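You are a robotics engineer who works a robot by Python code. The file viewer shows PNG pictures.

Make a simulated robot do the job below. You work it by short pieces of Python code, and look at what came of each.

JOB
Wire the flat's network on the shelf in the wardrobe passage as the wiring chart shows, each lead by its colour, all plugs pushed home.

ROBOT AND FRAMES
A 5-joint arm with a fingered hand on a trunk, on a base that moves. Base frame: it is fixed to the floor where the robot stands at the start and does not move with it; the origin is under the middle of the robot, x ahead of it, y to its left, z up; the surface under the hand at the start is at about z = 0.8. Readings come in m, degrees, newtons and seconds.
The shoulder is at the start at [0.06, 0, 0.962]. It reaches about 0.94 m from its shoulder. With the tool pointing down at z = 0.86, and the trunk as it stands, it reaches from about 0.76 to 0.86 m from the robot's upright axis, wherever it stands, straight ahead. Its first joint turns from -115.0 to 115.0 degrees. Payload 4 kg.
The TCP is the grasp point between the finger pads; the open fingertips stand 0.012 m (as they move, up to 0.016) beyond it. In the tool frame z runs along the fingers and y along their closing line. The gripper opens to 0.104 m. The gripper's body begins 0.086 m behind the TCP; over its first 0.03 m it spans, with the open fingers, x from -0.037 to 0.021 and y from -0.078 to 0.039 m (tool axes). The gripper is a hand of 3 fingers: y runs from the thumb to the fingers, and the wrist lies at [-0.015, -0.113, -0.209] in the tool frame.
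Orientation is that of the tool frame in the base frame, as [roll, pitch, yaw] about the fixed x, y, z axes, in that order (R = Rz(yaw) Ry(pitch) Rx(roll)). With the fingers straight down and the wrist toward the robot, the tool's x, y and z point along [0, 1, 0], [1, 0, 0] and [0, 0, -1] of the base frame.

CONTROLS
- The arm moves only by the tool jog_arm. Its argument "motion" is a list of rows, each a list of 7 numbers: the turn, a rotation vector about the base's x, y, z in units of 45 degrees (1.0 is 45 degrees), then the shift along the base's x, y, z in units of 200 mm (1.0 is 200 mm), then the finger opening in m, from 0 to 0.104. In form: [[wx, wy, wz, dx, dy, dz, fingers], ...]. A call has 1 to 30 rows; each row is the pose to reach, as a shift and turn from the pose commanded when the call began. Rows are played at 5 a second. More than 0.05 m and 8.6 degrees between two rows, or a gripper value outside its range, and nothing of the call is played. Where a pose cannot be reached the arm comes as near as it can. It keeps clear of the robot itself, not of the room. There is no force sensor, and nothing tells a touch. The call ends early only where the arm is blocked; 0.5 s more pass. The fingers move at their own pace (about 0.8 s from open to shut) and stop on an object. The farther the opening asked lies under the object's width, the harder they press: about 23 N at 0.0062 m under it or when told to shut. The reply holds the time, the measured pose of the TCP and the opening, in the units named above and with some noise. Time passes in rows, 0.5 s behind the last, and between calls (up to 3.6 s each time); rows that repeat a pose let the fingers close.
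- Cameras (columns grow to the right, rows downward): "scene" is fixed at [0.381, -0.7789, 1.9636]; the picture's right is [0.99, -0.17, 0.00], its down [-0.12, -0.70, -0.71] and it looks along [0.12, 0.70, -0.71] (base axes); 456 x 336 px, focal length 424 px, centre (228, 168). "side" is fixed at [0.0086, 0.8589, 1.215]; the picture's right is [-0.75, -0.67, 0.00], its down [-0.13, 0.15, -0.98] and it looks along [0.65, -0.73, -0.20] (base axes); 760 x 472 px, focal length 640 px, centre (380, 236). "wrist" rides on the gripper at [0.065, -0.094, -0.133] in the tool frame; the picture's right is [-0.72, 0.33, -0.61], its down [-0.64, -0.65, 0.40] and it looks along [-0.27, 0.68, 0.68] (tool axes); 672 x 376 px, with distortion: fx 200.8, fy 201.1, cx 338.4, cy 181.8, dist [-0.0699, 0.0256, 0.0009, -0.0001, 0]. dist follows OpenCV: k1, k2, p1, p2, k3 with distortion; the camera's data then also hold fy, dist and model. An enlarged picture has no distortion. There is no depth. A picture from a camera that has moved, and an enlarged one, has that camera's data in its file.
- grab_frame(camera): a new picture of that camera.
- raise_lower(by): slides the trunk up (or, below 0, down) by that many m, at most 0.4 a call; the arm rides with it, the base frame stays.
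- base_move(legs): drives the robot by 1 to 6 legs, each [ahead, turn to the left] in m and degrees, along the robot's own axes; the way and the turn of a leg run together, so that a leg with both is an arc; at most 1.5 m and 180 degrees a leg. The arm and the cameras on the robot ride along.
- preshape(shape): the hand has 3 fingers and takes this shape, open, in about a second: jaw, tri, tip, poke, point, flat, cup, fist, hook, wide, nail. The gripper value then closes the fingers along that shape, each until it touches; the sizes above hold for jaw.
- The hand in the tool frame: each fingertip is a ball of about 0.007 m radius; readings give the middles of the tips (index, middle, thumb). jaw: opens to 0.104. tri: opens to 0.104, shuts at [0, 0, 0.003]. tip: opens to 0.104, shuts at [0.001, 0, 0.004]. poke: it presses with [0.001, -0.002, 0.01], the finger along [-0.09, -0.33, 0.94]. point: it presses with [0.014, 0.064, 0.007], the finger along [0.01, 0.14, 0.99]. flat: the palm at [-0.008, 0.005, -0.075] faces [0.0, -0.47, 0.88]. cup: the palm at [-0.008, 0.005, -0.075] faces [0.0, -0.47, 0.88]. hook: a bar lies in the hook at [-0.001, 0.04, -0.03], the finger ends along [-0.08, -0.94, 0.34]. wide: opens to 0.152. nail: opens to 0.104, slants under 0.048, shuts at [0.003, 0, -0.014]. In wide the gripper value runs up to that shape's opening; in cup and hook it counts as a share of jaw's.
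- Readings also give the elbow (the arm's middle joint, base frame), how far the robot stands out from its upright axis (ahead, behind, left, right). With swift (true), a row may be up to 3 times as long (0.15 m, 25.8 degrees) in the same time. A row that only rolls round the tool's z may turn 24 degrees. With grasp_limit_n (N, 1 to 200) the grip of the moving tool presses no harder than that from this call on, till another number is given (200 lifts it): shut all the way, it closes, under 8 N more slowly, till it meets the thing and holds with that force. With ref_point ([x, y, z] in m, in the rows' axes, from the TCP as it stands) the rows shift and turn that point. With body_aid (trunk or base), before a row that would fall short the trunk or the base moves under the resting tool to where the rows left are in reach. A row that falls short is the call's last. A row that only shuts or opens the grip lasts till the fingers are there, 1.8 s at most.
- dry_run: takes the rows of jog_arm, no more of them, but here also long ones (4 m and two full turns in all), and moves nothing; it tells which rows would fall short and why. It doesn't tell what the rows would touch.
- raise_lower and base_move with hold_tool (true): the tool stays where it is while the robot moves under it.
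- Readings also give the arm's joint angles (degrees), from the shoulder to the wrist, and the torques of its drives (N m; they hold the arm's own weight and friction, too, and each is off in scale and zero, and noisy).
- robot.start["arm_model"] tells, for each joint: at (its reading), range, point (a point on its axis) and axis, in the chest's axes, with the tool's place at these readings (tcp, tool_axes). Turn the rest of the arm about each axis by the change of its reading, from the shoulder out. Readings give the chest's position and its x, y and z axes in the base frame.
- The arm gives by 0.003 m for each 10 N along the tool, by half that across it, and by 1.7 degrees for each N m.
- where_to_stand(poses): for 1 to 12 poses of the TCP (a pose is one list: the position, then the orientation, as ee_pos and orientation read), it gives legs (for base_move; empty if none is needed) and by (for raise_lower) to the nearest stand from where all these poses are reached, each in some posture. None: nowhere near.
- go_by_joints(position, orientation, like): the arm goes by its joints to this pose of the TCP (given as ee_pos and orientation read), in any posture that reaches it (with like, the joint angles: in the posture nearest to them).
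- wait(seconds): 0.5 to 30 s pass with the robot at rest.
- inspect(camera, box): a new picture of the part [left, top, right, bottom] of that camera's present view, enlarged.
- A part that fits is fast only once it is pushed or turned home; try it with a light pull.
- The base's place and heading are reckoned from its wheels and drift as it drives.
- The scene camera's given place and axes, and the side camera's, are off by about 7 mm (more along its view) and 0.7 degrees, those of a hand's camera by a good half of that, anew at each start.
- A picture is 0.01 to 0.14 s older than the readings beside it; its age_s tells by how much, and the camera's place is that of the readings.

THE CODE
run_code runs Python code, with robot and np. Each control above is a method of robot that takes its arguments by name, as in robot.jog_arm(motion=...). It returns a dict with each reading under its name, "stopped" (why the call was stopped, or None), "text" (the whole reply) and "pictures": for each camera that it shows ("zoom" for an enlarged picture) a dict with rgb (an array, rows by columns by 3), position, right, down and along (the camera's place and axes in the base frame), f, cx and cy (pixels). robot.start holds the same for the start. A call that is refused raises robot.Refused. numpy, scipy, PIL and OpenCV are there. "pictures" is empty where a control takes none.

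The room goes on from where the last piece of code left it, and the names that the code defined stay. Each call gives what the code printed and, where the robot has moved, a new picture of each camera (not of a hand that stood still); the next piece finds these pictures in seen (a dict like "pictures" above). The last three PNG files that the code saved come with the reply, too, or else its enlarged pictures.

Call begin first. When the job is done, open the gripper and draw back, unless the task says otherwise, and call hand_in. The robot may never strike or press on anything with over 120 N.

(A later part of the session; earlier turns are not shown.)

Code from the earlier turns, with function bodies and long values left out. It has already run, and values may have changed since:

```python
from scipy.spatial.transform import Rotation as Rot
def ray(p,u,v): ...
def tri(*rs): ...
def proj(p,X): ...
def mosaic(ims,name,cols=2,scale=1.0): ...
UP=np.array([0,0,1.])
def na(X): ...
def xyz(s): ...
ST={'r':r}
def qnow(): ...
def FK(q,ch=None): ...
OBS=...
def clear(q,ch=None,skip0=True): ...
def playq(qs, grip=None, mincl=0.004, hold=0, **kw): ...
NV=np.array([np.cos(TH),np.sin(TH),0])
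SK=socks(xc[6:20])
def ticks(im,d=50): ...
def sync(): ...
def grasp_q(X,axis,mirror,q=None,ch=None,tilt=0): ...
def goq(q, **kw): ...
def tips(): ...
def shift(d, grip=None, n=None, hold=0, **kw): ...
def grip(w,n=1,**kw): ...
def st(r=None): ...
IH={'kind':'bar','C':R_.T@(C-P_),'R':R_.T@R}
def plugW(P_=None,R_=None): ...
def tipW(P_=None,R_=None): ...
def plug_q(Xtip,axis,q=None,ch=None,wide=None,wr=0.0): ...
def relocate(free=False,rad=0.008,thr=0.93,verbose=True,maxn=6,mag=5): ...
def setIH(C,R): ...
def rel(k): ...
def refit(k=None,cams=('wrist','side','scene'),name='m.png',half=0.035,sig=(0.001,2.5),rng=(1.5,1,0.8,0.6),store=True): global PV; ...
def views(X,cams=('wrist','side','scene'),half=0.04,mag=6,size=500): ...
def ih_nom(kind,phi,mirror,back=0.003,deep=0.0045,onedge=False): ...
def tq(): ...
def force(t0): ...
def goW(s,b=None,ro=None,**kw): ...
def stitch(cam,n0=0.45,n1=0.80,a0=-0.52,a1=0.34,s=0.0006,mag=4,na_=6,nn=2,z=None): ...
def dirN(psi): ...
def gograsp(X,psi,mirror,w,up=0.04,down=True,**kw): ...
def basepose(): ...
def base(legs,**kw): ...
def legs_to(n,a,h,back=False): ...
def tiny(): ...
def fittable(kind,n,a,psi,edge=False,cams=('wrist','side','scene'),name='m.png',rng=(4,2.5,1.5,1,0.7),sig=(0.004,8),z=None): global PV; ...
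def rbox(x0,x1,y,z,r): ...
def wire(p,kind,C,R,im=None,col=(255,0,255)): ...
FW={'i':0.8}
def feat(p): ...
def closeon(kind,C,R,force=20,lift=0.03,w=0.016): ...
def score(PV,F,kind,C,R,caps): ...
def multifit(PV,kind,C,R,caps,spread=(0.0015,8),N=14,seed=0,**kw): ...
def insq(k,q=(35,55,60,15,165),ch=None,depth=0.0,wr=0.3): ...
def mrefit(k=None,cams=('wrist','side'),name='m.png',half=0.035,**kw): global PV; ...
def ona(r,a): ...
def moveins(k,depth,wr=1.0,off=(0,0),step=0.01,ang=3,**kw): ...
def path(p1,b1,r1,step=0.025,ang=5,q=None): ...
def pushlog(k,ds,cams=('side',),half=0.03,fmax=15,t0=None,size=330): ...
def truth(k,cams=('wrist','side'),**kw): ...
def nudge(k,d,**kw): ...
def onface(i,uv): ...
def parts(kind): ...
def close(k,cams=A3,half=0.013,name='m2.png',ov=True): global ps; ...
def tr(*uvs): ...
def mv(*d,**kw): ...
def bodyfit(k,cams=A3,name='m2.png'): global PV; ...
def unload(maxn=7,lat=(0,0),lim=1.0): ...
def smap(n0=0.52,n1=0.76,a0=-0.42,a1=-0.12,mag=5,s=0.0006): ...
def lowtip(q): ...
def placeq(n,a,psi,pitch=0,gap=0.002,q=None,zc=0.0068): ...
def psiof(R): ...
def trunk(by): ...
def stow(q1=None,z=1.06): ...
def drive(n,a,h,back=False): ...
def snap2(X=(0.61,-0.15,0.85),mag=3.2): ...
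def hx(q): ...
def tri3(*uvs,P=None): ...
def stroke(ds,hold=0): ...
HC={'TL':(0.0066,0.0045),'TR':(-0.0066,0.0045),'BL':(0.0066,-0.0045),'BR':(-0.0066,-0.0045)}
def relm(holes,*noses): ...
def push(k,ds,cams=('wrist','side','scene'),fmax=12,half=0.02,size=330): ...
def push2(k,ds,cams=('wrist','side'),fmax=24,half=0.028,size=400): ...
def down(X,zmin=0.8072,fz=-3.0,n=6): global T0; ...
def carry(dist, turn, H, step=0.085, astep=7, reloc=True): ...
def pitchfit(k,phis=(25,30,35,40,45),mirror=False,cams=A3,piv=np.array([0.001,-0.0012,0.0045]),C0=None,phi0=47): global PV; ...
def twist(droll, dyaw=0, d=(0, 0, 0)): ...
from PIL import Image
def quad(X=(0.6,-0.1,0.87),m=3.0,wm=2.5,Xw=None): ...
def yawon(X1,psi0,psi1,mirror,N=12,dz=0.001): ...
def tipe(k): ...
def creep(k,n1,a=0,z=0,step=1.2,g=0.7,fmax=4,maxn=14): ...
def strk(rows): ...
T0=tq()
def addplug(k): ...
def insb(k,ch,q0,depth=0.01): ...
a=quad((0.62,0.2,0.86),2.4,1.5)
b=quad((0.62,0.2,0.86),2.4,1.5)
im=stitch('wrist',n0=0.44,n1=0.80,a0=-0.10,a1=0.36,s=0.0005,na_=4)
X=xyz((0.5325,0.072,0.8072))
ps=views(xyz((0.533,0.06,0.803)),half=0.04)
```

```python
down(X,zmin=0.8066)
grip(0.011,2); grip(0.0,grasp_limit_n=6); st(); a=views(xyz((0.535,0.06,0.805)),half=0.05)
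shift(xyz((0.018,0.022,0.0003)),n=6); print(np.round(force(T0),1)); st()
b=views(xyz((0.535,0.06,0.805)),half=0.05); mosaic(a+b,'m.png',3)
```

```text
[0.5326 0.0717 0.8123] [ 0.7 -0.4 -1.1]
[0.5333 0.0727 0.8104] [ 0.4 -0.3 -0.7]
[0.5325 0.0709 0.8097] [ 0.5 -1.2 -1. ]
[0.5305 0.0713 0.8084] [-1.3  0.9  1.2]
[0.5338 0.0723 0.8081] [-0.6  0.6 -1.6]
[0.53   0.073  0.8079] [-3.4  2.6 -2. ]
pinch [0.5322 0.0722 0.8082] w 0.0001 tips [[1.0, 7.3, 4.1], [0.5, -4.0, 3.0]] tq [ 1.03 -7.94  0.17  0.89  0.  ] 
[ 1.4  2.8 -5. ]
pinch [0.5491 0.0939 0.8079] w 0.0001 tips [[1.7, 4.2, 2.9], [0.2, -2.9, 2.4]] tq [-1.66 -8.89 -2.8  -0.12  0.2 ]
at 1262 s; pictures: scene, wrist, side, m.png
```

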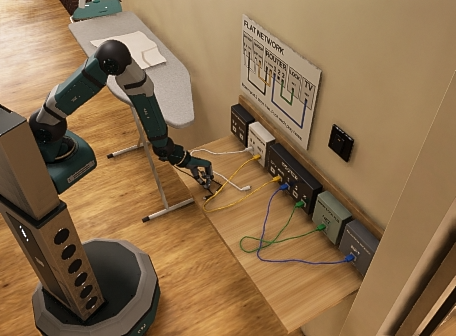

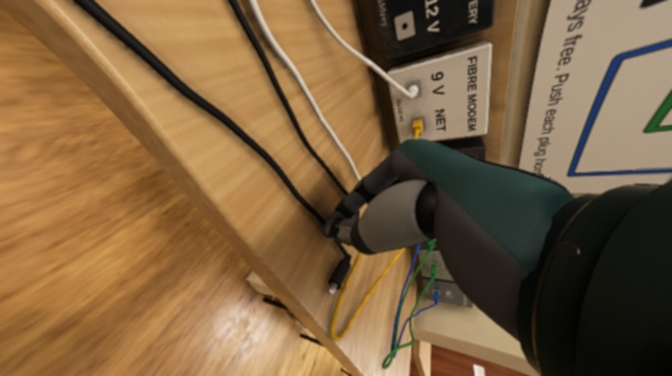

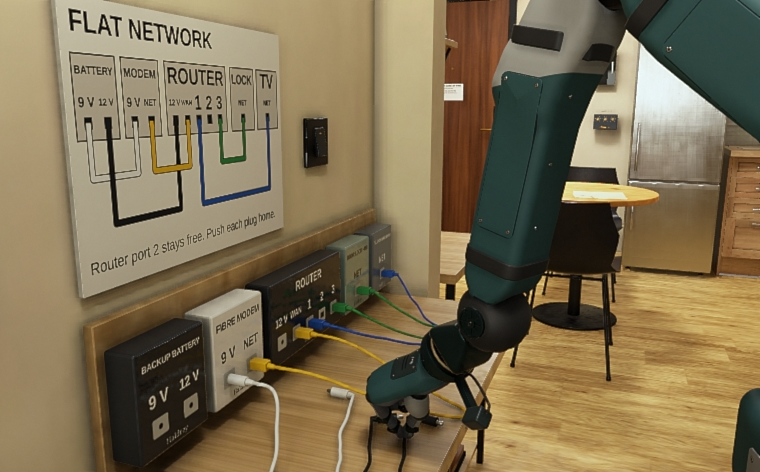

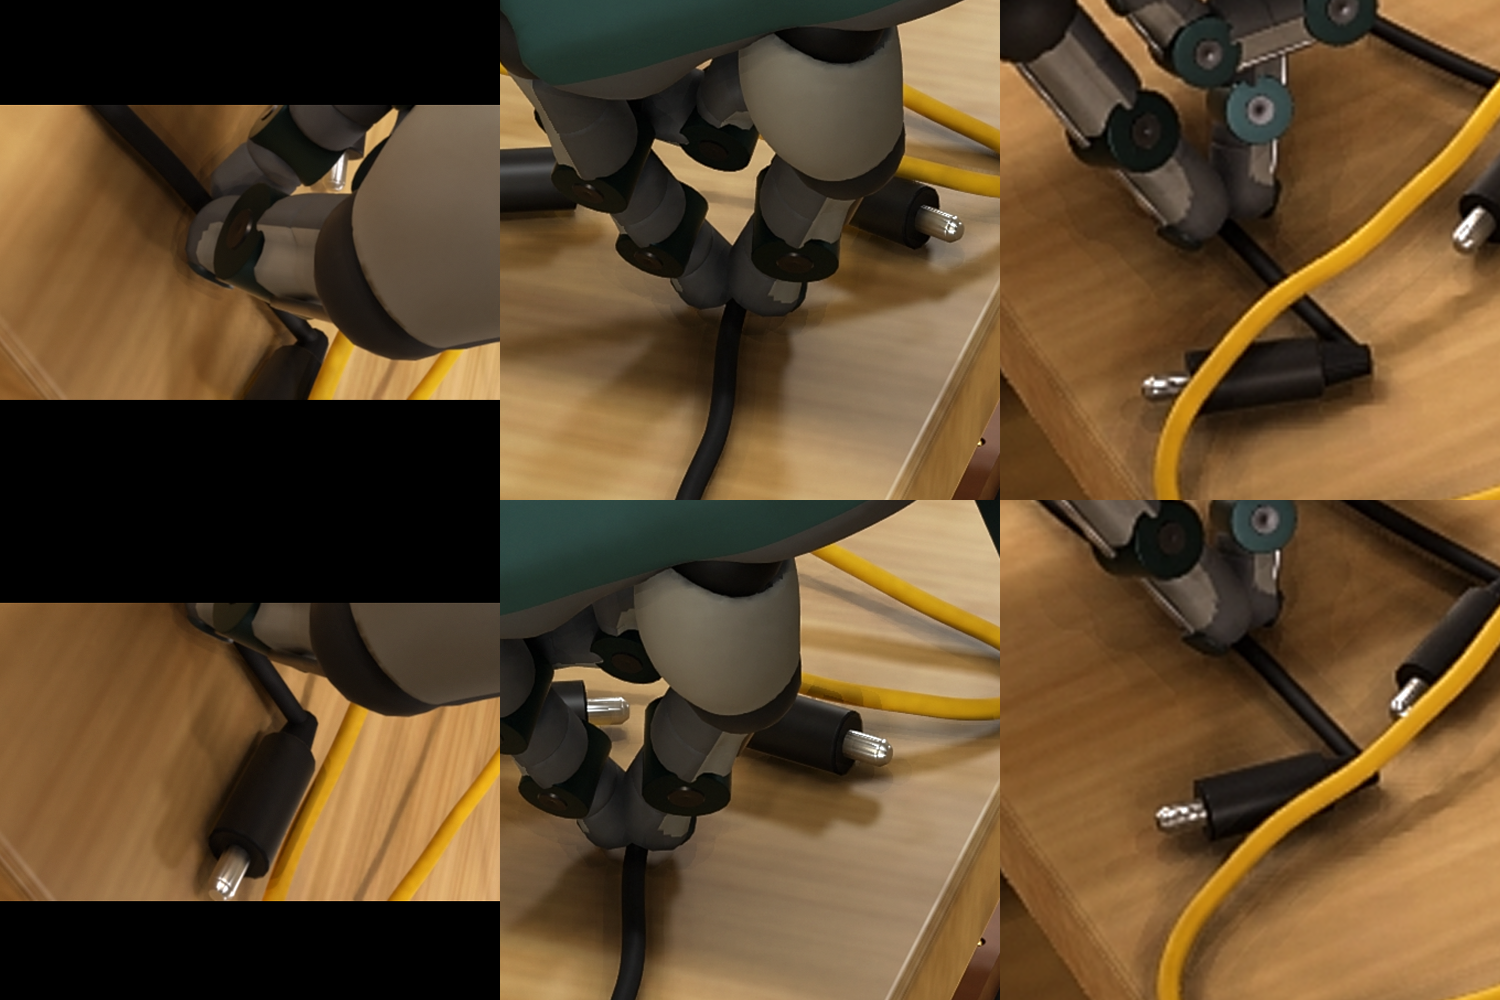

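```python
shift(xyz((0.005,0.04,0.0003)),n=7); st()
grip(0.008,2); grip(0.014,1,grasp_limit_n=12); shift(UP*0.03,n=3); goW((0.53,0.0,0.95),66,0,step=0.025); relocate(thr=0.86)
im=stitch('wrist',n0=0.44,n1=0.80,a0=-0.10,a1=0.36,s=0.0005,na_=4); Image.fromarray(np.asarray(im)).save('top.png'); mosaic(quad((0.58,0.12,0.82),3,1.5),'m.png',3,0.8)
```

```text
pinch [0.5529 0.1339 0.8081] w 0.0001 tips [[1.7, 4.2, 2.9], [0.2, -2.9, 2.4]] tq [-1.28 -8.41 -0.68  0.37  0.19] 
reloc ['R12', 'R2'] d(n,a,z) mm [-1.5 -0.2 -0.2] rot [-0.02  0.01 -0.01] res mm 0.01
at 1270 s; pictures: scene, wrist, side, top.png, m.png
```

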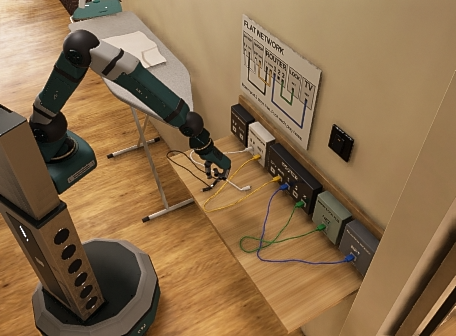

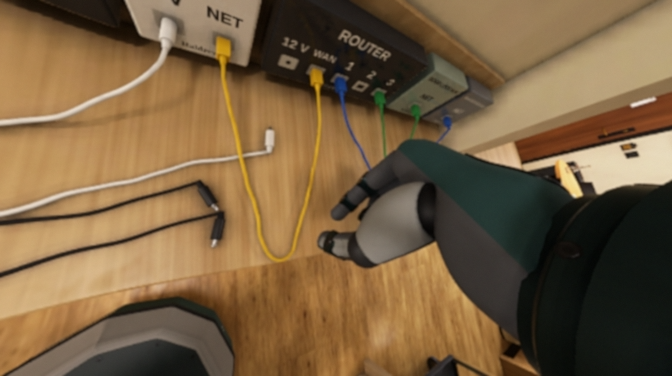

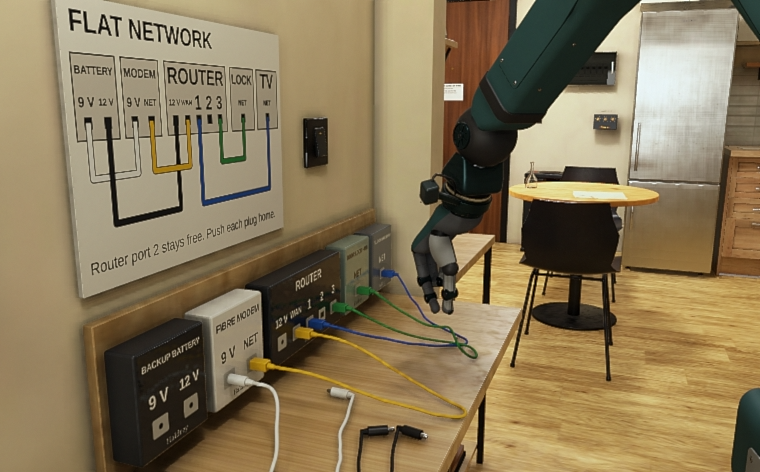

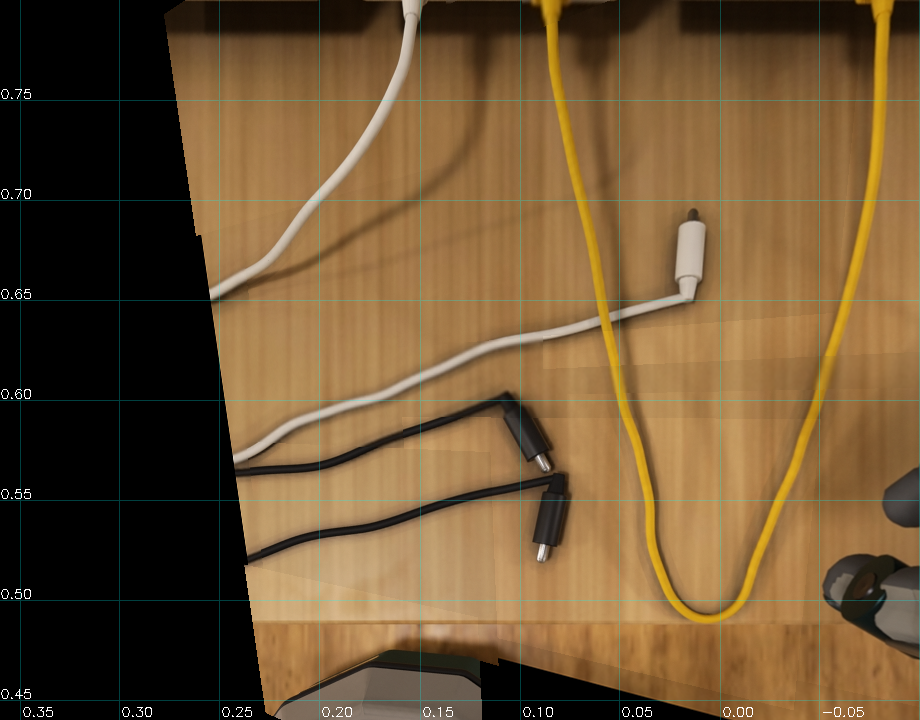

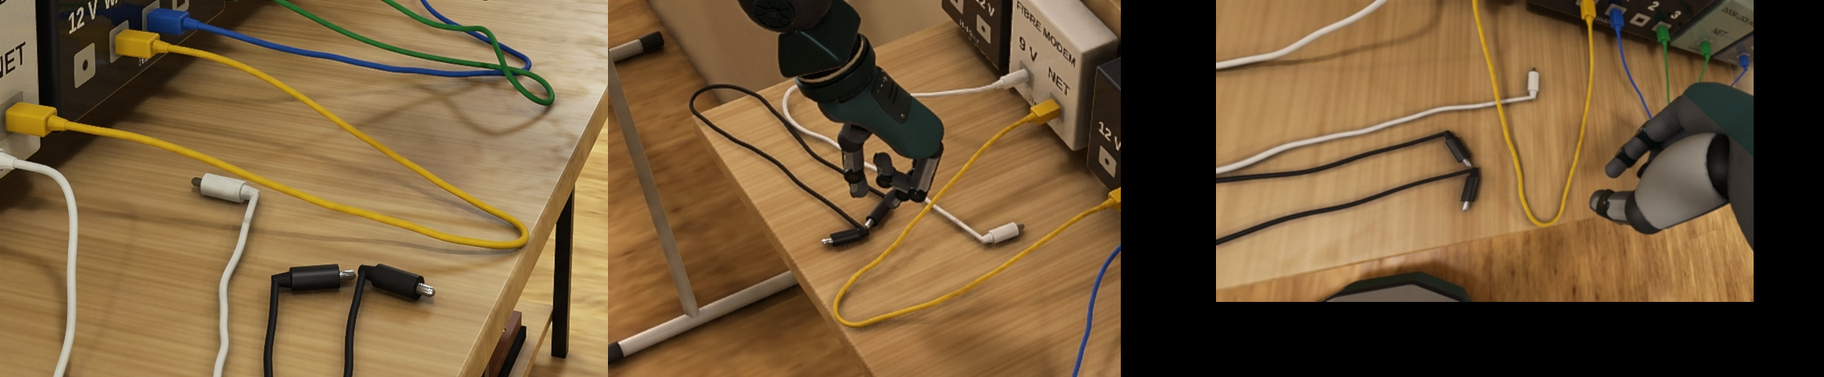

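```python
stow(75); drive(0.12,0.45,30)
goW((0.62,0.10,0.97),62,20,step=0.025); relocate(thr=0.86,free=True,rad=0.02,mag=3.5); relocate(thr=0.86); print(basepose(),qnow())
FW['i']=0.8
CW,RW_=fittable('bar',0.675,0.0145,-3)
X=CW-RW_[:,0]*0.003; X[2]=0.807; q,phi,e=grasp_q(X,RW_[:,0],False,np.array([75,50,100,-25,55.])); print(q,phi,e,clear(q))
ih_nom('bar',phi,False); q,e=insb('B9',None,(50,41,110,-6,96)); print(q,e,clear(q))
for kk in('M9','MN'): print(OBS['p'+kk])
```

```text
[[  0.    41.29]
 [  0.16   0.  ]
 [  0.   -35.91]]
base [ 0.123  0.451 30.199] dt 5.0  []
reloc ['B12', 'B9', 'R12', 'R2'] d(n,a,z) mm [-1.3 -1.3 -0.1] rot [ 0.1   0.03 -0.07] res mm 0.06
reloc ['B12', 'B9', 'R12', 'R2'] d(n,a,z) mm [-0.1  0.   0. ] rot [-0. -0. -0.] res mm 0.09
[ 0.1217  0.4517 30.1919] [73.3 29.6 99.5 23.  20. ]
n,a,z [0.6722 0.0161 0.805 ] psi -4.1 pitch 0.1 roll -1.9
[ 76.6804  61.4022  99.9204 -44.5881  67.6051] 55.759780495084414 2.2853866467654373e-12 (np.float64(0.0087), 'h3', 'shelf')
[ 52.5896  43.9097 113.3516 -22.7337 100.9689] 5.811159614726406e-13 (np.float64(0.0366), 'h1', 'dev')
([0.74, np.float64(0.13204476458382144), 0.857], [0.776, np.float64(0.14804476458382146), 0.871])
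([0.74, np.float64(0.0778844858470881), 0.857], [0.776, np.float64(0.09388448584708811), 0.871])
at 1281 s; pictures: scene, wrist, side, m.png
```

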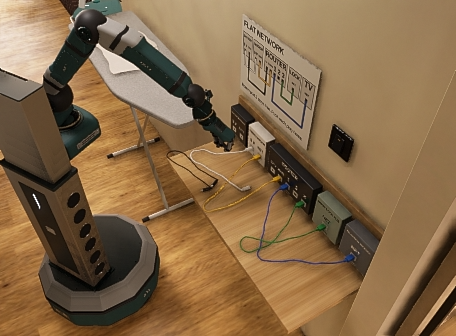

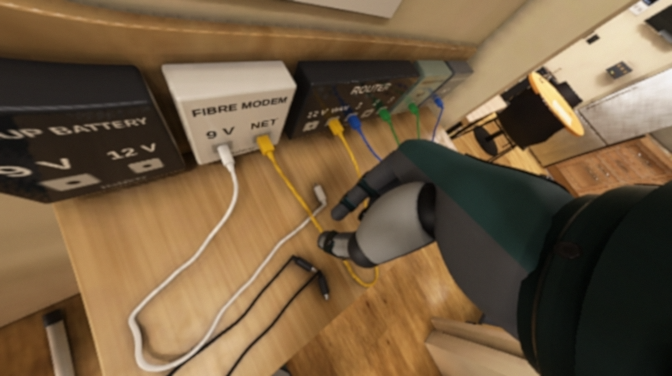

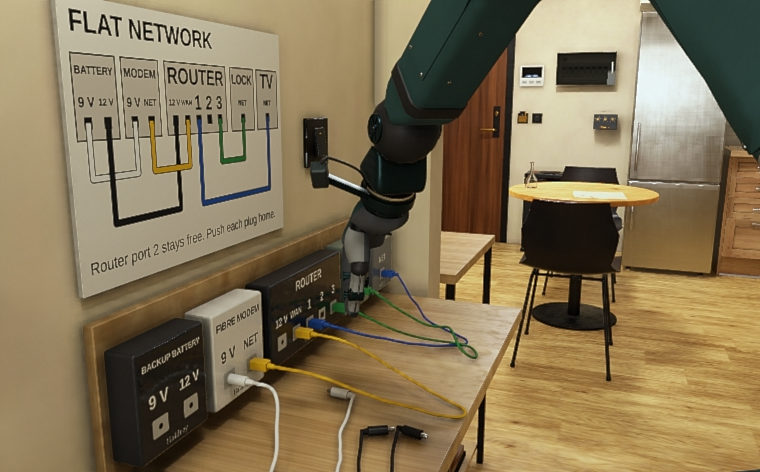

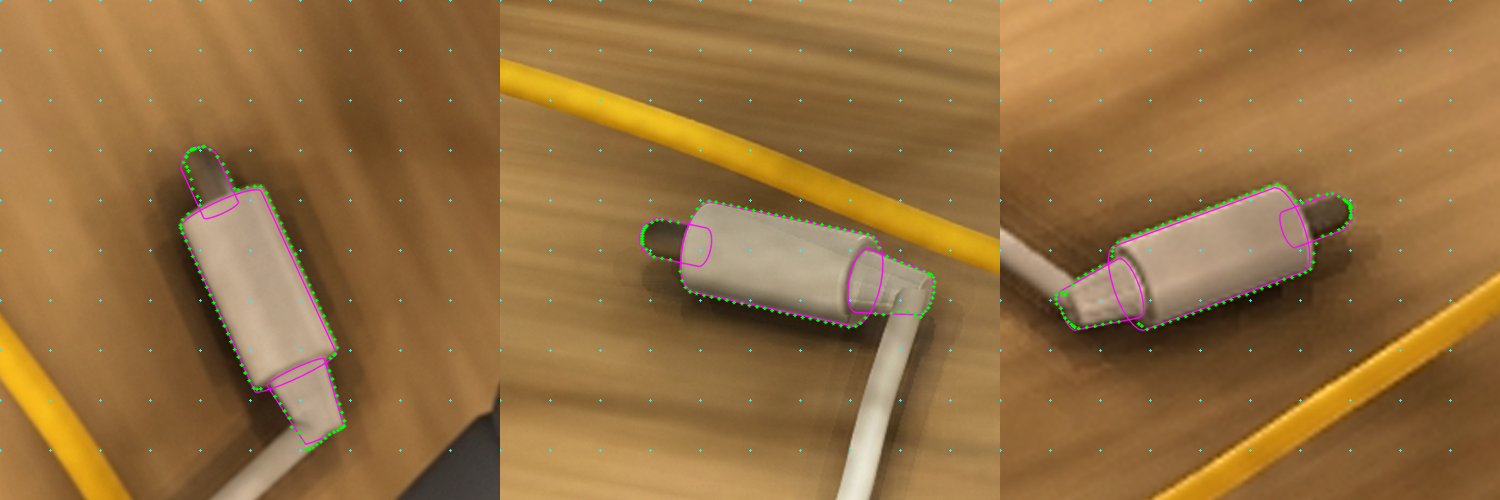

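```python
X=CW-RW_[:,0]*0.003; X[2]=0.807
X0=xyz((0.665,0.12,0.8235))
q,phi,e=grasp_q(X0+UP*0.06,dirN(11),False,np.array([70,50,100,-25,55.])); print(q,phi); goq(q,grip=0.022); sync()
q,phi,e=grasp_q(X0,dirN(11),False,q); goq(q,step=0.012); sync(); a=quad((0.66,0.07,0.83),4,2)
X1=X.copy(); X1[2]=0.8235; yawon(X1,11,3,False,12,dz=0)
b=quad((0.66,0.04,0.83),4,3); mosaic(a+b,'m.png',3,0.8)
```

```text
[ 70.0452  39.502  115.1794 -25.5925  52.1939] 37.93148162597332
end q [ 76.5  55.   97.7 -25.4  54.8] phi 40.5 (np.float64(0.0357), 'h3', 'shelf')
pinch [0.6709 0.0174 0.8219] w 0.0231 tips [[1.0, 17.9, 3.5], [-0.2, -18.5, 2.4]] tq [  0.57 -13.93  -5.78  -1.17   0.01]
at 1287 s; pictures: scene, wrist, side, m.png
```

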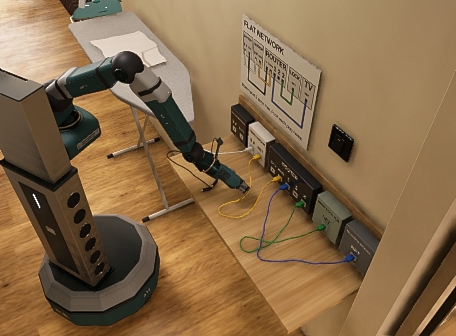

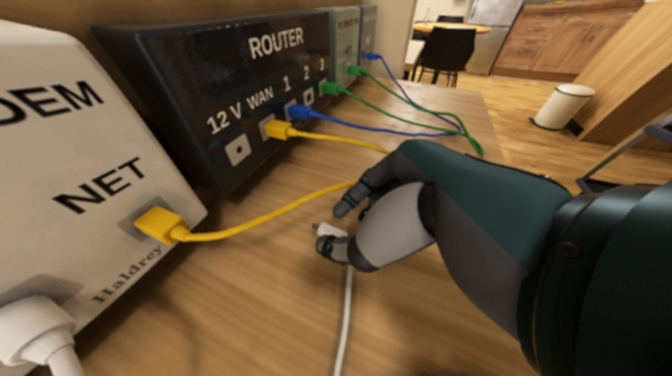

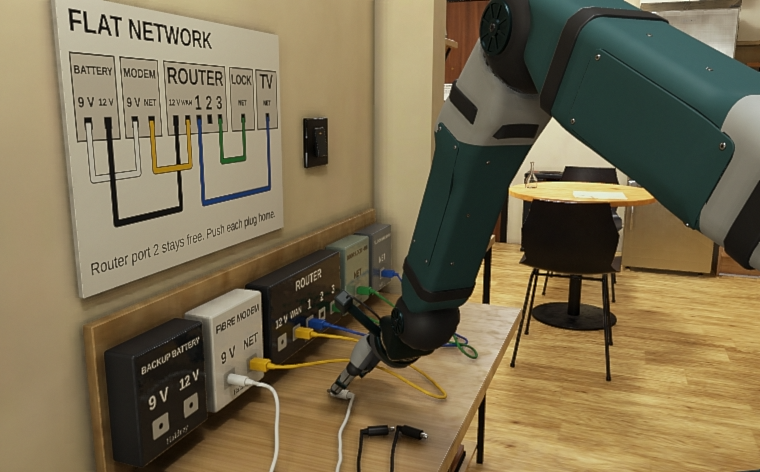

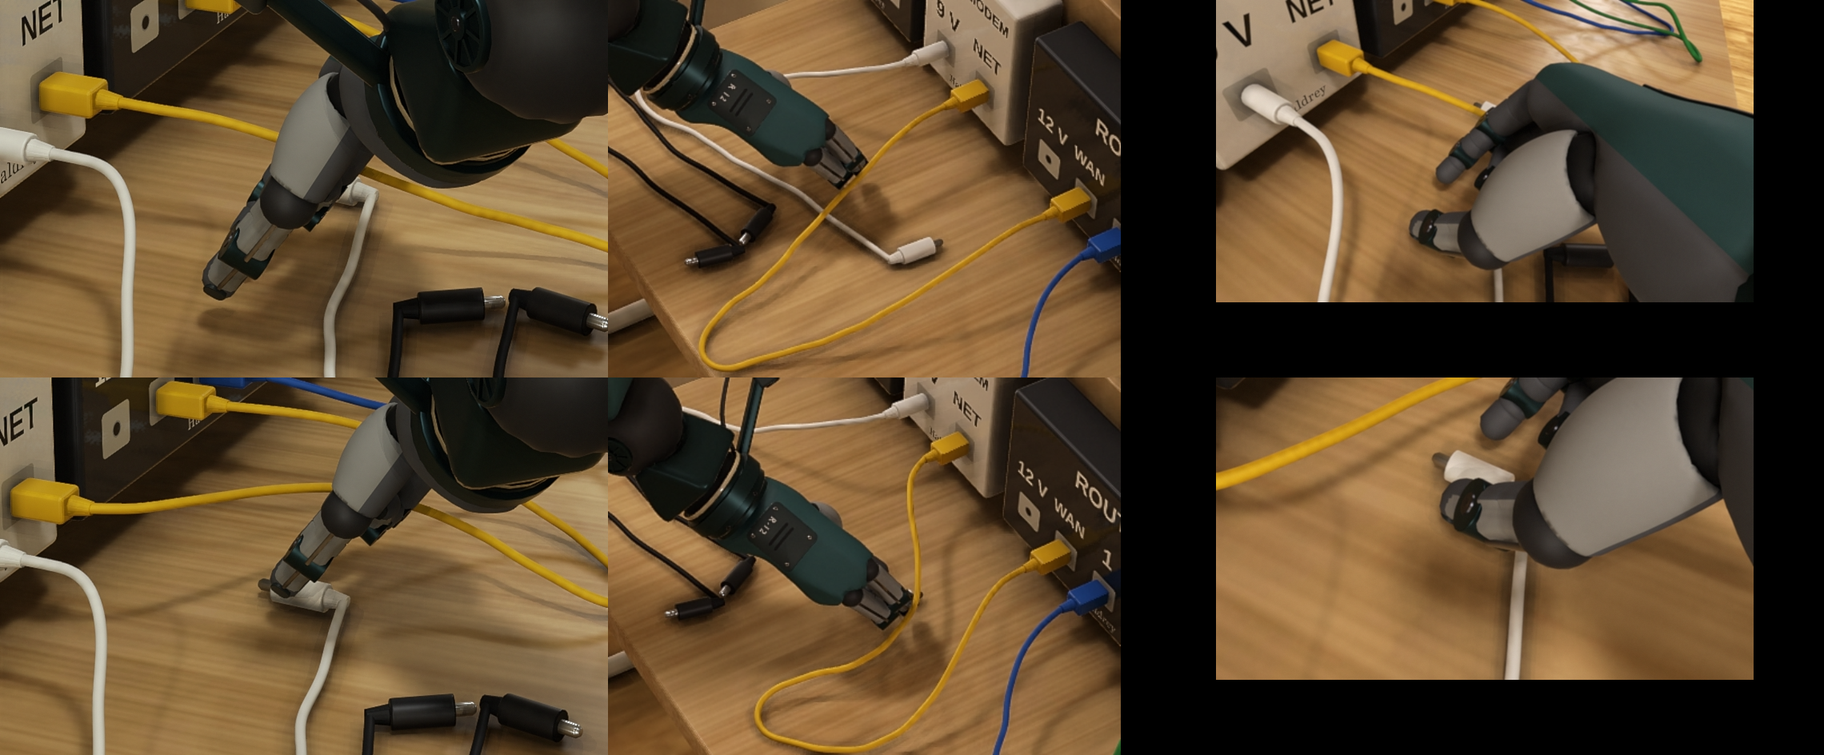

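```python
relocate(thr=0.86); down(X,zmin=0.8062,fz=-4,n=7)
IH['kind']='bar'; setIH(CW,RW_)
grip(0.016,2); grip(0.0,grasp_limit_n=12); st(); grip(0,grasp_limit_n=20); shift(UP*0.012,n=3); st()
refit(sig=(0.002,6),rng=(2.5,1.5,1,0.8,0.6))
```

```text
reloc ['R12', 'R2'] d(n,a,z) mm [ 0.1 -0.3  0.2] rot [-0.05 -0.02 -0.02] res mm 0.03
[0.6692 0.0158 0.8106] [-0.8  0.7  0.8]
[0.669  0.0163 0.8086] [ 1.  -0.4 -1. ]
[0.6684 0.0164 0.81  ] [-1.1  0.9  0.3]
[0.6683 0.0167 0.8096] [-0.1  0.6 -1.2]
[0.668  0.0161 0.8069] [ 0.8  1.9 -3.5]
[0.6685 0.0159 0.8071] [-1.9  4.2 -3.1]
[0.6688 0.0163 0.8071] [ 0.6  4.1 -5.7]
n,a,z [0.6722 0.0161 0.805 ] psi -4.1 pitch 0.1 roll -1.9 | in hand: C [1.3 0.3 8.3] phi 40.5 skew 7.1
pinch [0.6699 0.0152 0.8063] w 0.0123 tips [[0.4, 10.4, 3.0], [1.7, -11.9, 1.6]] tq [  0.25 -11.49  -3.66   0.13  -0.21] 
pinch [0.6694 0.0141 0.8155] w 0.0105 tips [[2.4, 9.6, 3.5], [1.0, -11.0, 1.8]] tq [ -0.26 -14.26  -5.95  -1.12  -0.04] 
n,a,z [0.6732 0.013  0.8101] psi 6.4 pitch 0.5 roll -2.9 | in hand: C [-0.6  1.2 11. ] phi 40.8 skew -3.4
at 1296 s; pictures: scene, wrist, side, m.png
```

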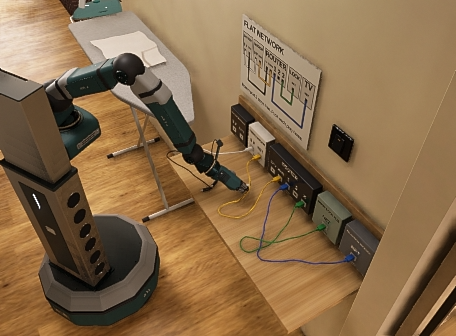

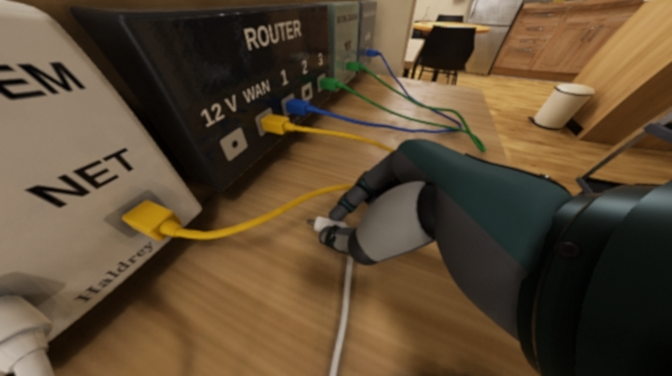

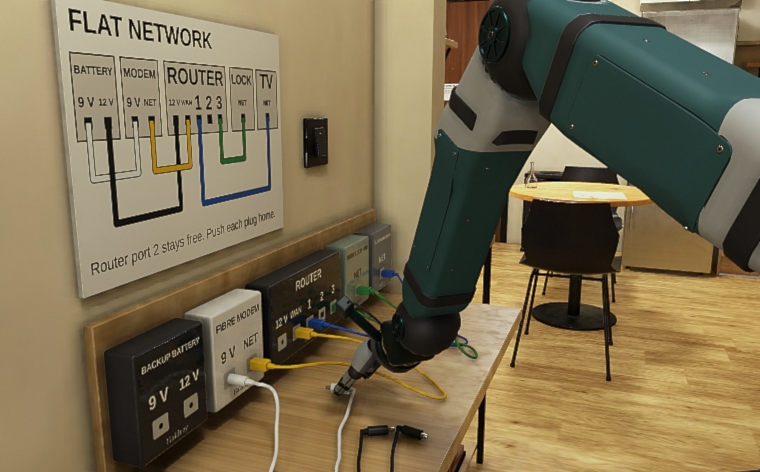

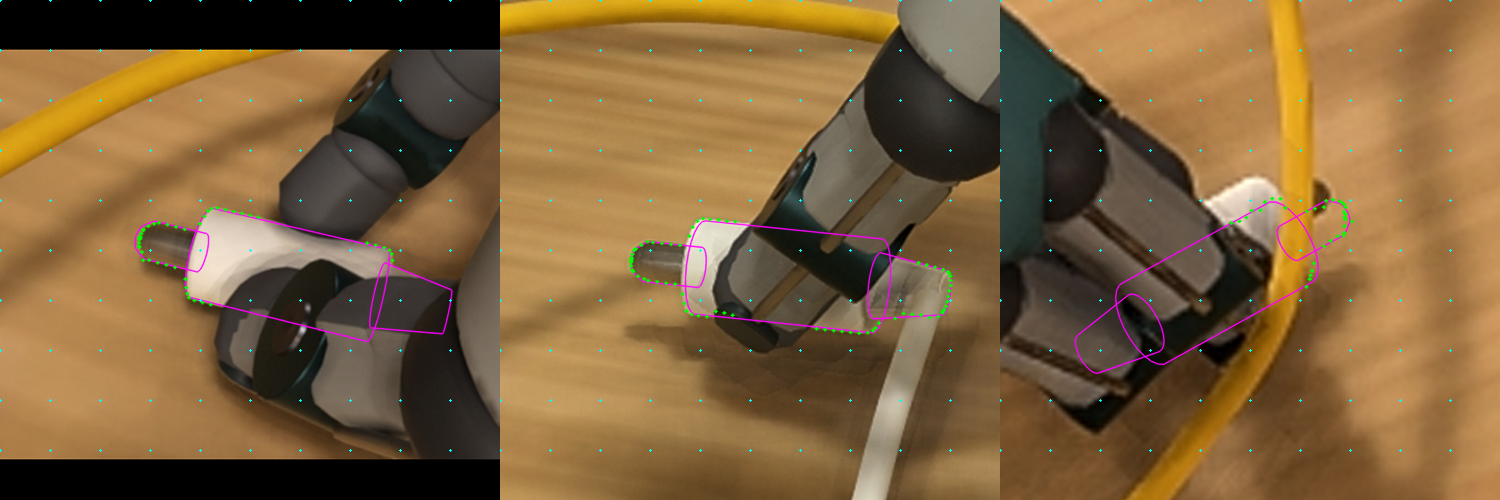

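```python
def goplug(s,axis=None,step=0.015,ang=5,**kw):
    sync(); q=qnow(); t0=tipW(); a0=plugW()[1][:,0]; t1=xyz(s); a1=NV if axis is None else axis
    q1,e=plug_q(t1,a1,q); N=int(max(2,np.linalg.norm(t1-t0)/step,np.abs(q1-q).max()/ang,np.degrees(np.arccos(np.clip(a0@a1,-1,1)))/3))+1; qs=[q]
    for t in np.linspace(0,1,N+1)[1:]:
        ax=a0*(1-t)+a1*t; q,e=plug_q(t0+(t1-t0)*t,ax/np.linalg.norm(ax),qs[-1])
        if np.linalg.norm(e)>1: raise Exception('no ik %s'%q)
        qs.append(q)
    # subdivide big turns
    out=[qs[0]]
    for qa,qb in zip(qs[:-1],qs[1:]):
        m=int(np.degrees(Rot.from_matrix(FK(qb)[1]@FK(qa)[1].T).magnitude())/6)+1
        out+=[qa+(qb-qa)*j/m for j in range(1,m+1)]
    playq(out,**kw); sync(); print('tip',np.round(na(tipW()),4),'q',qnow(),clear(qnow()),'w',ST['r']['width'])
shift(xyz((0,0.085,0.012)),n=8); a=quad((0.64,0.16,0.84),2.6,1.5)
goplug((0.69,0.14,0.96)); b=quad((0.64,0.16,0.87),2.4,1.5); mosaic(a+b,'m.png',3,0.8)
```

```text
tip [0.6887 0.1416 0.9592] q [ 68.7  26.5 113.5   1.6  74.8] (np.float64(0.1325), 'h1', 'dev') w 0.0104
at 1301 s; pictures: scene, wrist, side, m.png
```

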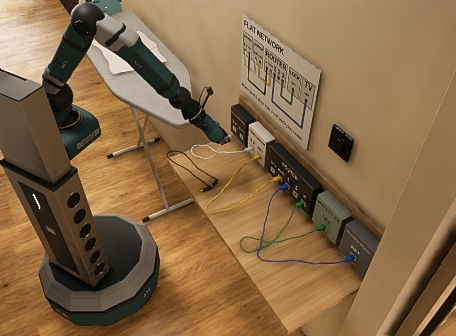

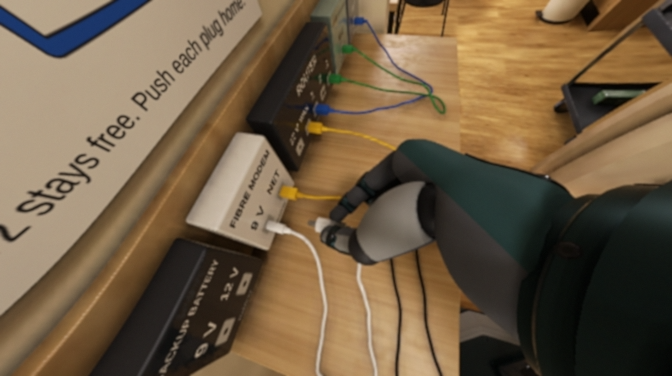

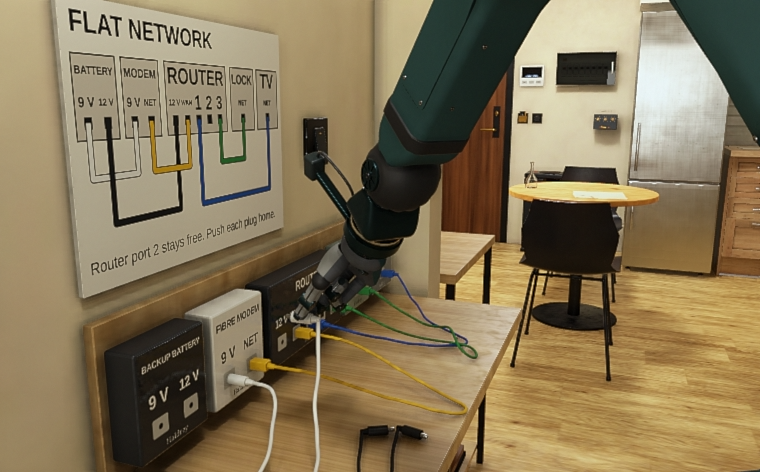

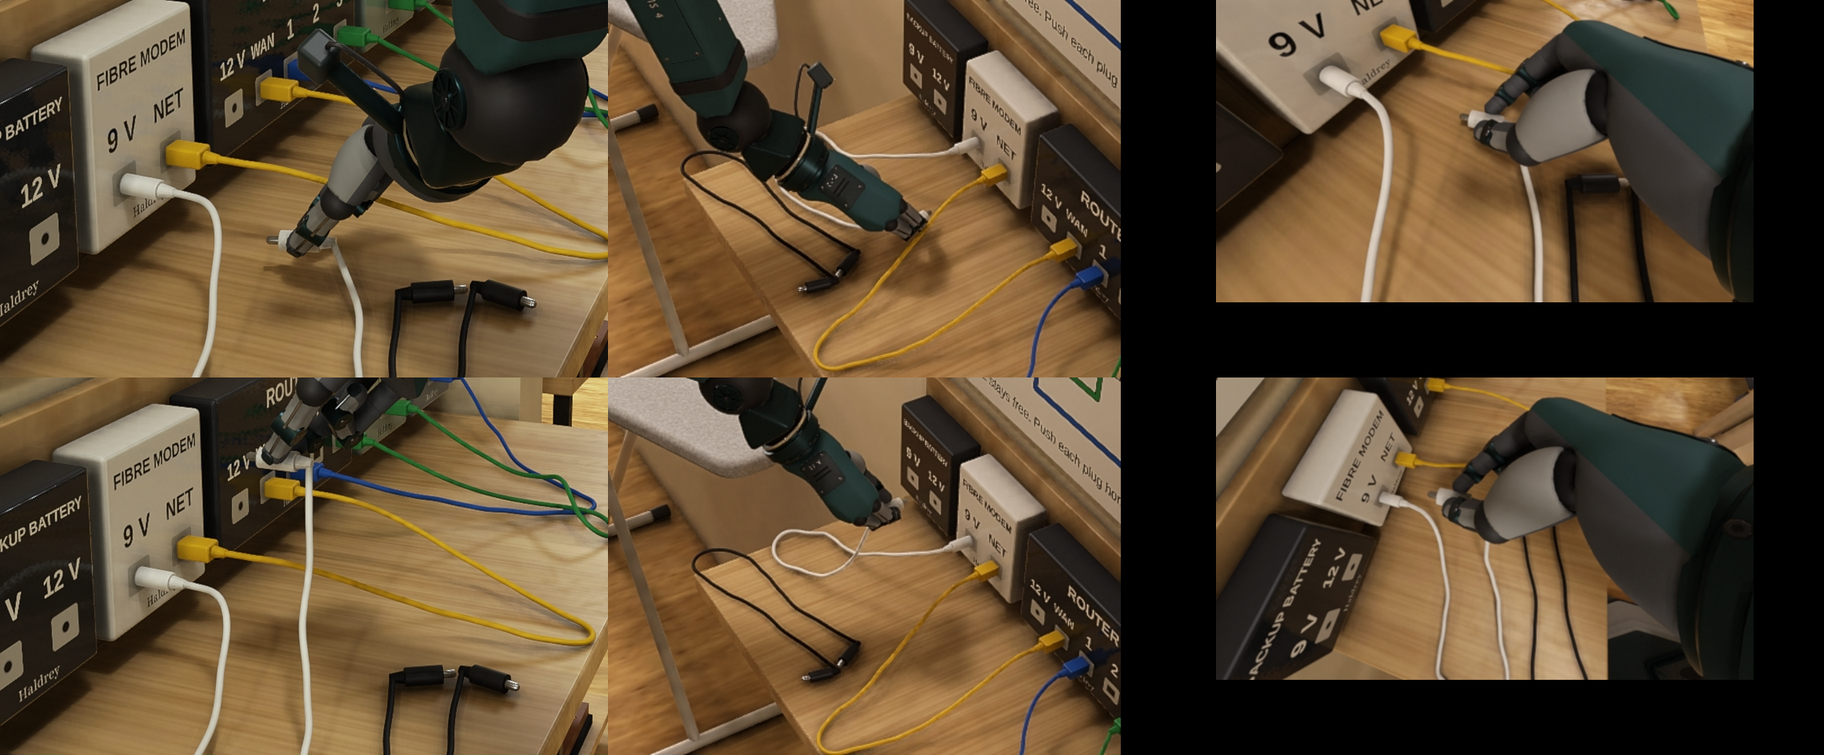

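```python
goplug((0.72,0.22,0.95)); goplug((0.73,0.272,0.90)); a=quad((0.66,0.25,0.85),2.4,1.5)
k='B9'; goplug((0.752,0.2755,0.865),step=0.008); relocate(thr=0.86); mosaic(a,'m2.png',3,0.8)
refit(k,sig=(0.002,6),rng=(3,2,1.2,0.8,0.6))
```

```text
tip [0.7203 0.2174 0.9496] q [ 60.7  26.4 114.1   5.3  84.8] (np.float64(0.0981), 'h1', 'dev') w 0.0104
tip [0.732  0.2727 0.8992] q [ 55.3  31.5 116.4  -0.2  90.9] (np.float64(0.0856), 'h1', 'dev') w 0.0104
tip [0.7513 0.2771 0.8671] q [ 54.2  37.8 112.5  -2.5  92.5] (np.float64(0.0667), 'h1', 'dev') w 0.0104
reloc ['B9', 'B12'] d(n,a,z) mm [0.3 0.2 0.4] rot [-0.05 -0.03  0.02] res mm 0.05
n,a,z [0.7269 0.2777 0.8684] psi 1.8 pitch -0.0 roll 31.9 | in hand: C [-1.7  0.4  9.5] phi 41.9 skew -4.9
tip-socket mm [-24.9   2.9   4.6] psi 1.8 pitch -0.0 roll 31.9 w 0.0104 tq [  0.21 -12.18  -5.48  -0.79  -0.02] tips [[1.0, 9.9, 2.8], [-0.3, -10.2, 1.5]]
at 1305 s; pictures: scene, wrist, side, m2.png, m.png
```

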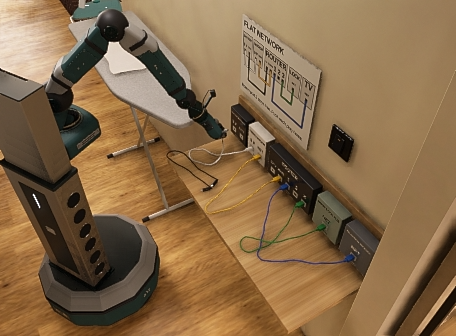

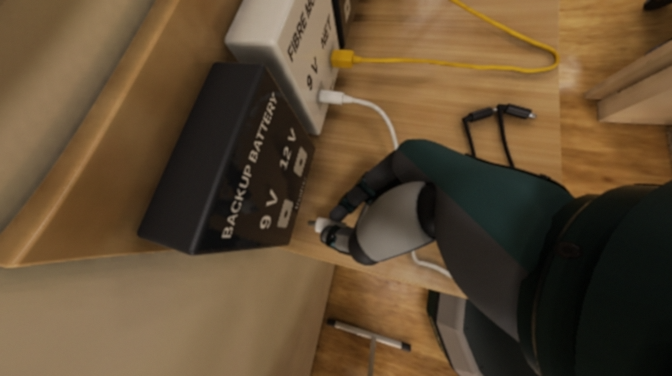

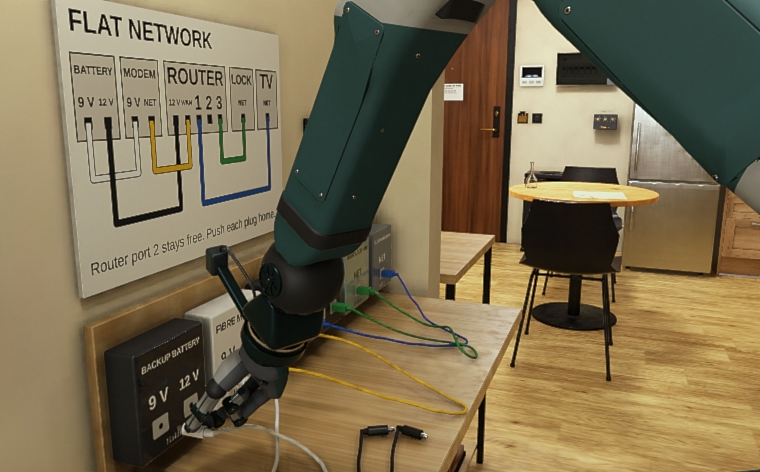

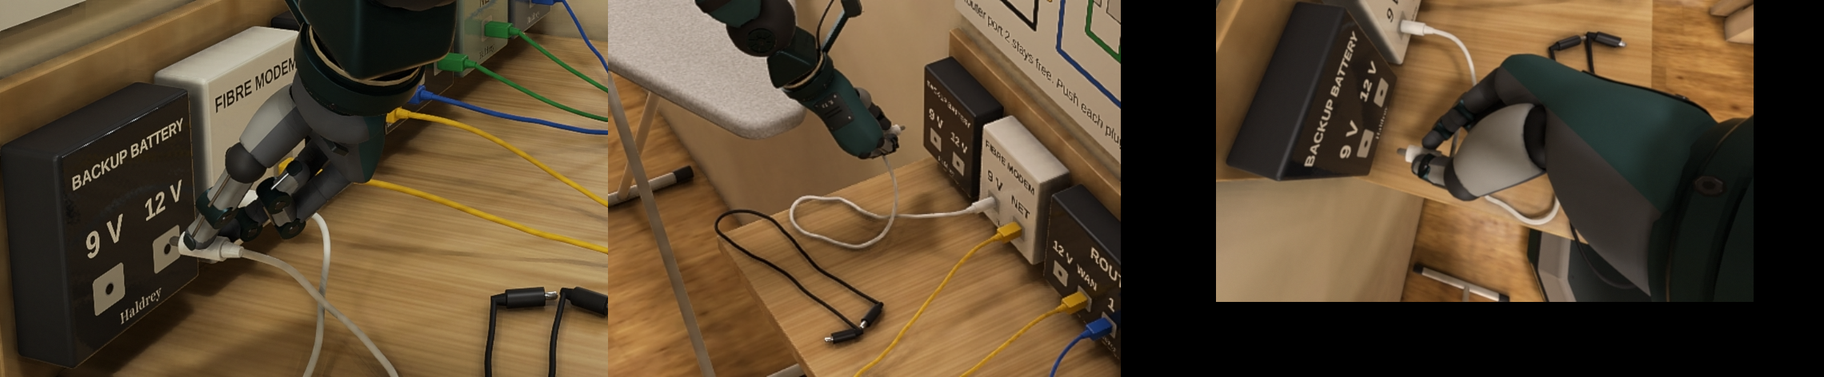

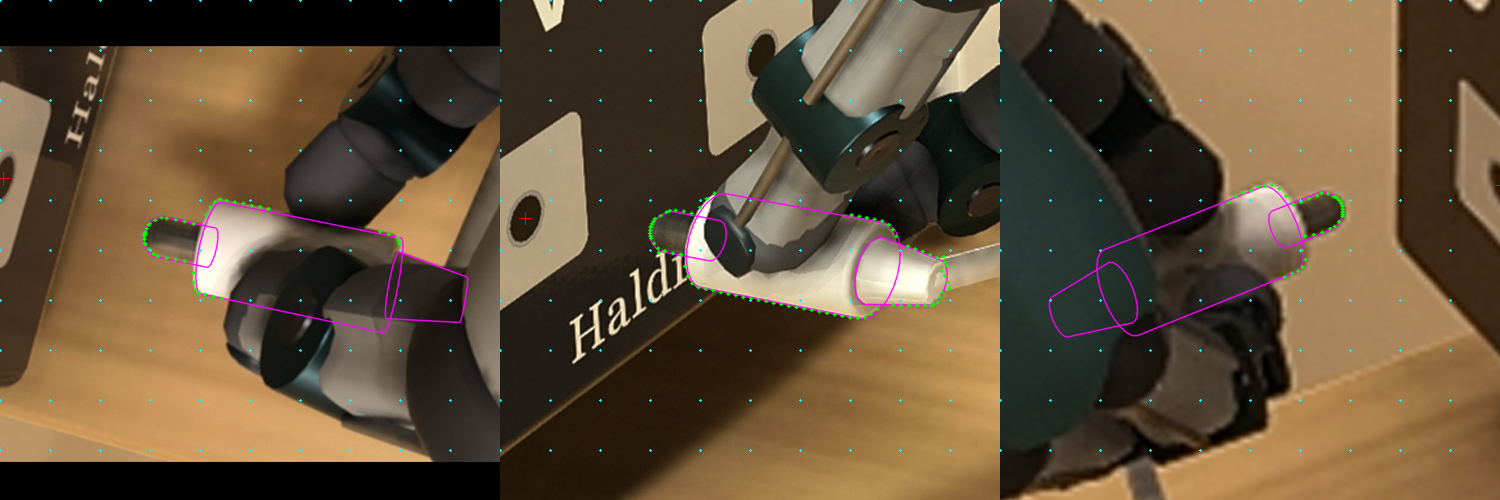

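```python
print(st()); print(tipe('B9'))
```

```text
pinch [0.7249 0.2757 0.8728] w 0.0104 tips [[1.0, 9.9, 2.8], [-0.3, -10.2, 1.5]] tq [  0.21 -12.18  -5.48  -0.79  -0.02] 
None
[-24.8662   2.9281   4.5777]
at 1305 s; pictures: none, as the robot has not moved
```

```python
k='B9'
goplug((0.765,0.2755,0.8638)); T0=tq()
goplug((0.7715,0.2755,0.8638))
close(k)
```

```text
tip [0.764  0.2754 0.863 ] q [ 53.7  39.9 109.2  -0.7  95. ] (np.float64(0.0528), 'h1', 'dev') w 0.0104
tip [0.7713 0.2749 0.8638] q [ 53.4  40.5 107.5   0.7  95.7] (np.float64(0.0455), 'h1', 'dev') w 0.0104
tip-socket mm [-2.8  0.3  0.5] psi -0.1 pitch 0.1 roll 33.8 w 0.0104 tq [ -0.04 -12.04  -6.4   -0.83  -0.05] tips [[1.0, 9.9, 2.8], [-0.3, -10.2, 1.5]]
   F [ 1.6 -0.6 -1.4]
at 1307 s; pictures: scene, wrist, side, m2.png
```

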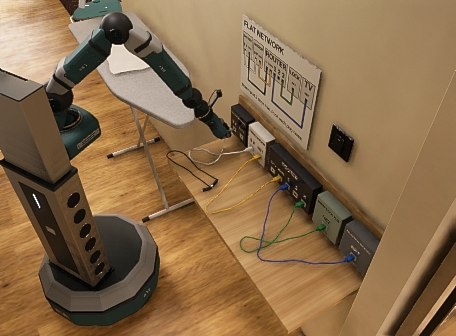

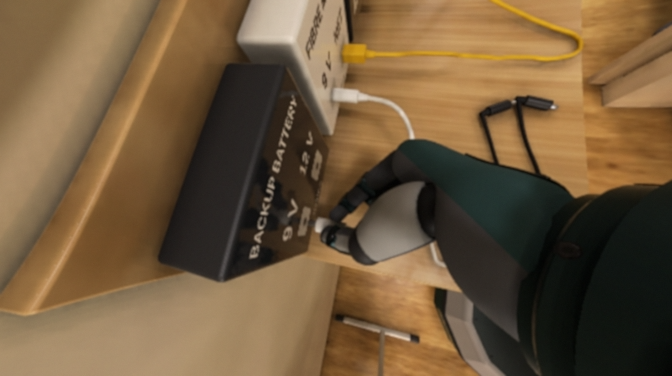

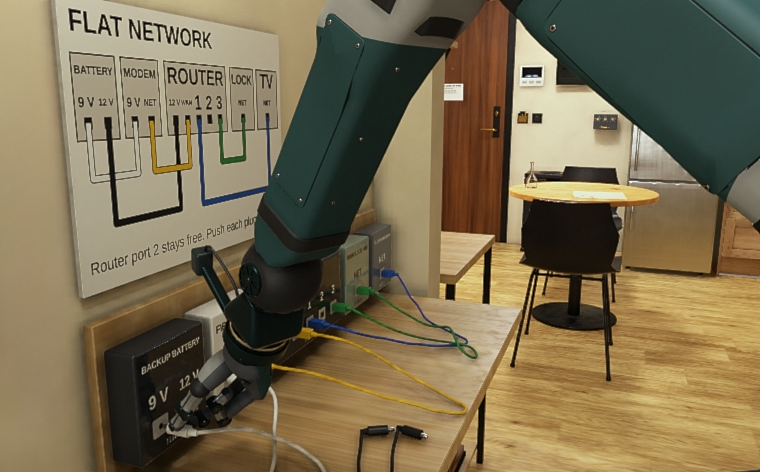

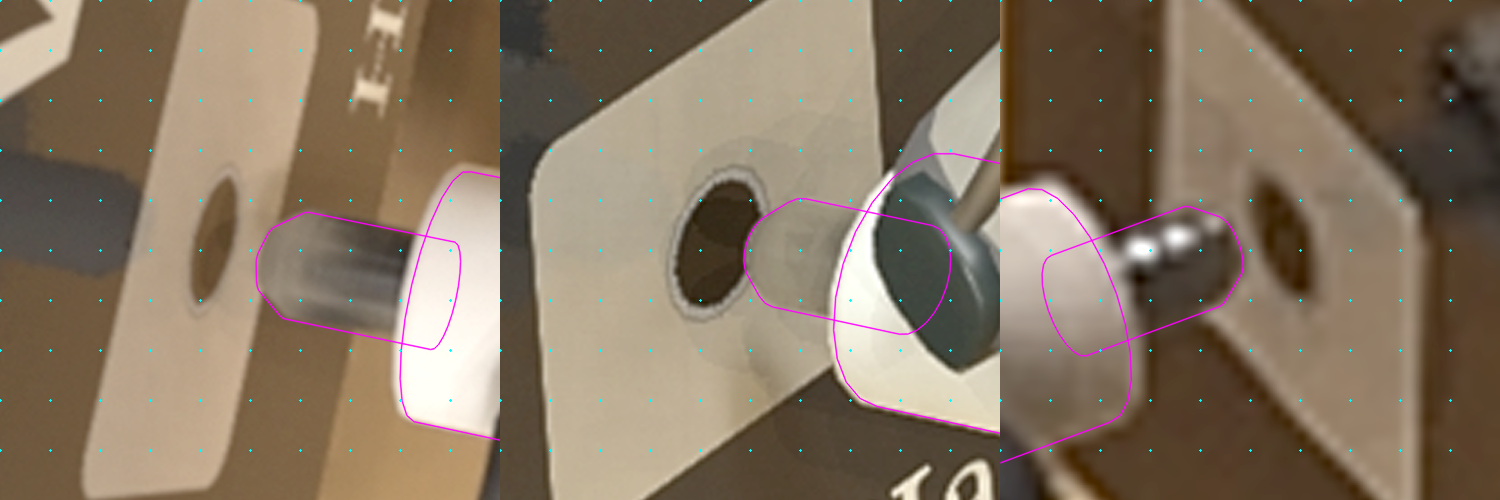

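```python
print(HC)
holes=[(215,241),(720-500,243),(1283-1000,237)]
for p,h in zip(ps,holes): print(np.round(proj(p,SK[k]),1),h)
X,e=tri(*[ray(p,*h) for p,h in zip(ps,holes)]); print(na(X-SK[k])*1000,np.array(e)*1000)
print(tipe(k), na(tipW()-X)*1000)
```

```text
{'TL': (0.0066, 0.0045), 'TR': (-0.0066, 0.0045), 'BL': (0.0066, -0.0045), 'BR': (-0.0066, -0.0045)}
[214.  242.6] (215, 241)
[218.6 243.3] (220, 243)
[283.  237.7] (283, 237)
[-0.0412 -0.0566  0.0392] [0.0375 0.039  0.0492]
[-2.7697  0.2706  0.5012] [-2.7284  0.3272  0.462 ]
at 1307 s; pictures: none, as the robot has not moved
```

```python
T0=tq()
strk([(1.2,-0.2,-0.3),(2.2,-0.3,-0.4),(3.0,-0.3,-0.4)])
close(k)
```

```text
tip-socket mm [ 0.4 -0.5 -0.5] psi -0.0 pitch 0.1 roll 33.8 w 0.0104 tq [  0.25 -12.04  -6.55  -0.65  -0.11] tips [[1.0, 9.9, 2.8], [-0.3, -10.2, 1.5]]
   F [-1.3  0.1  0.7]
at 1308 s; pictures: scene, wrist, side, m2.png
```

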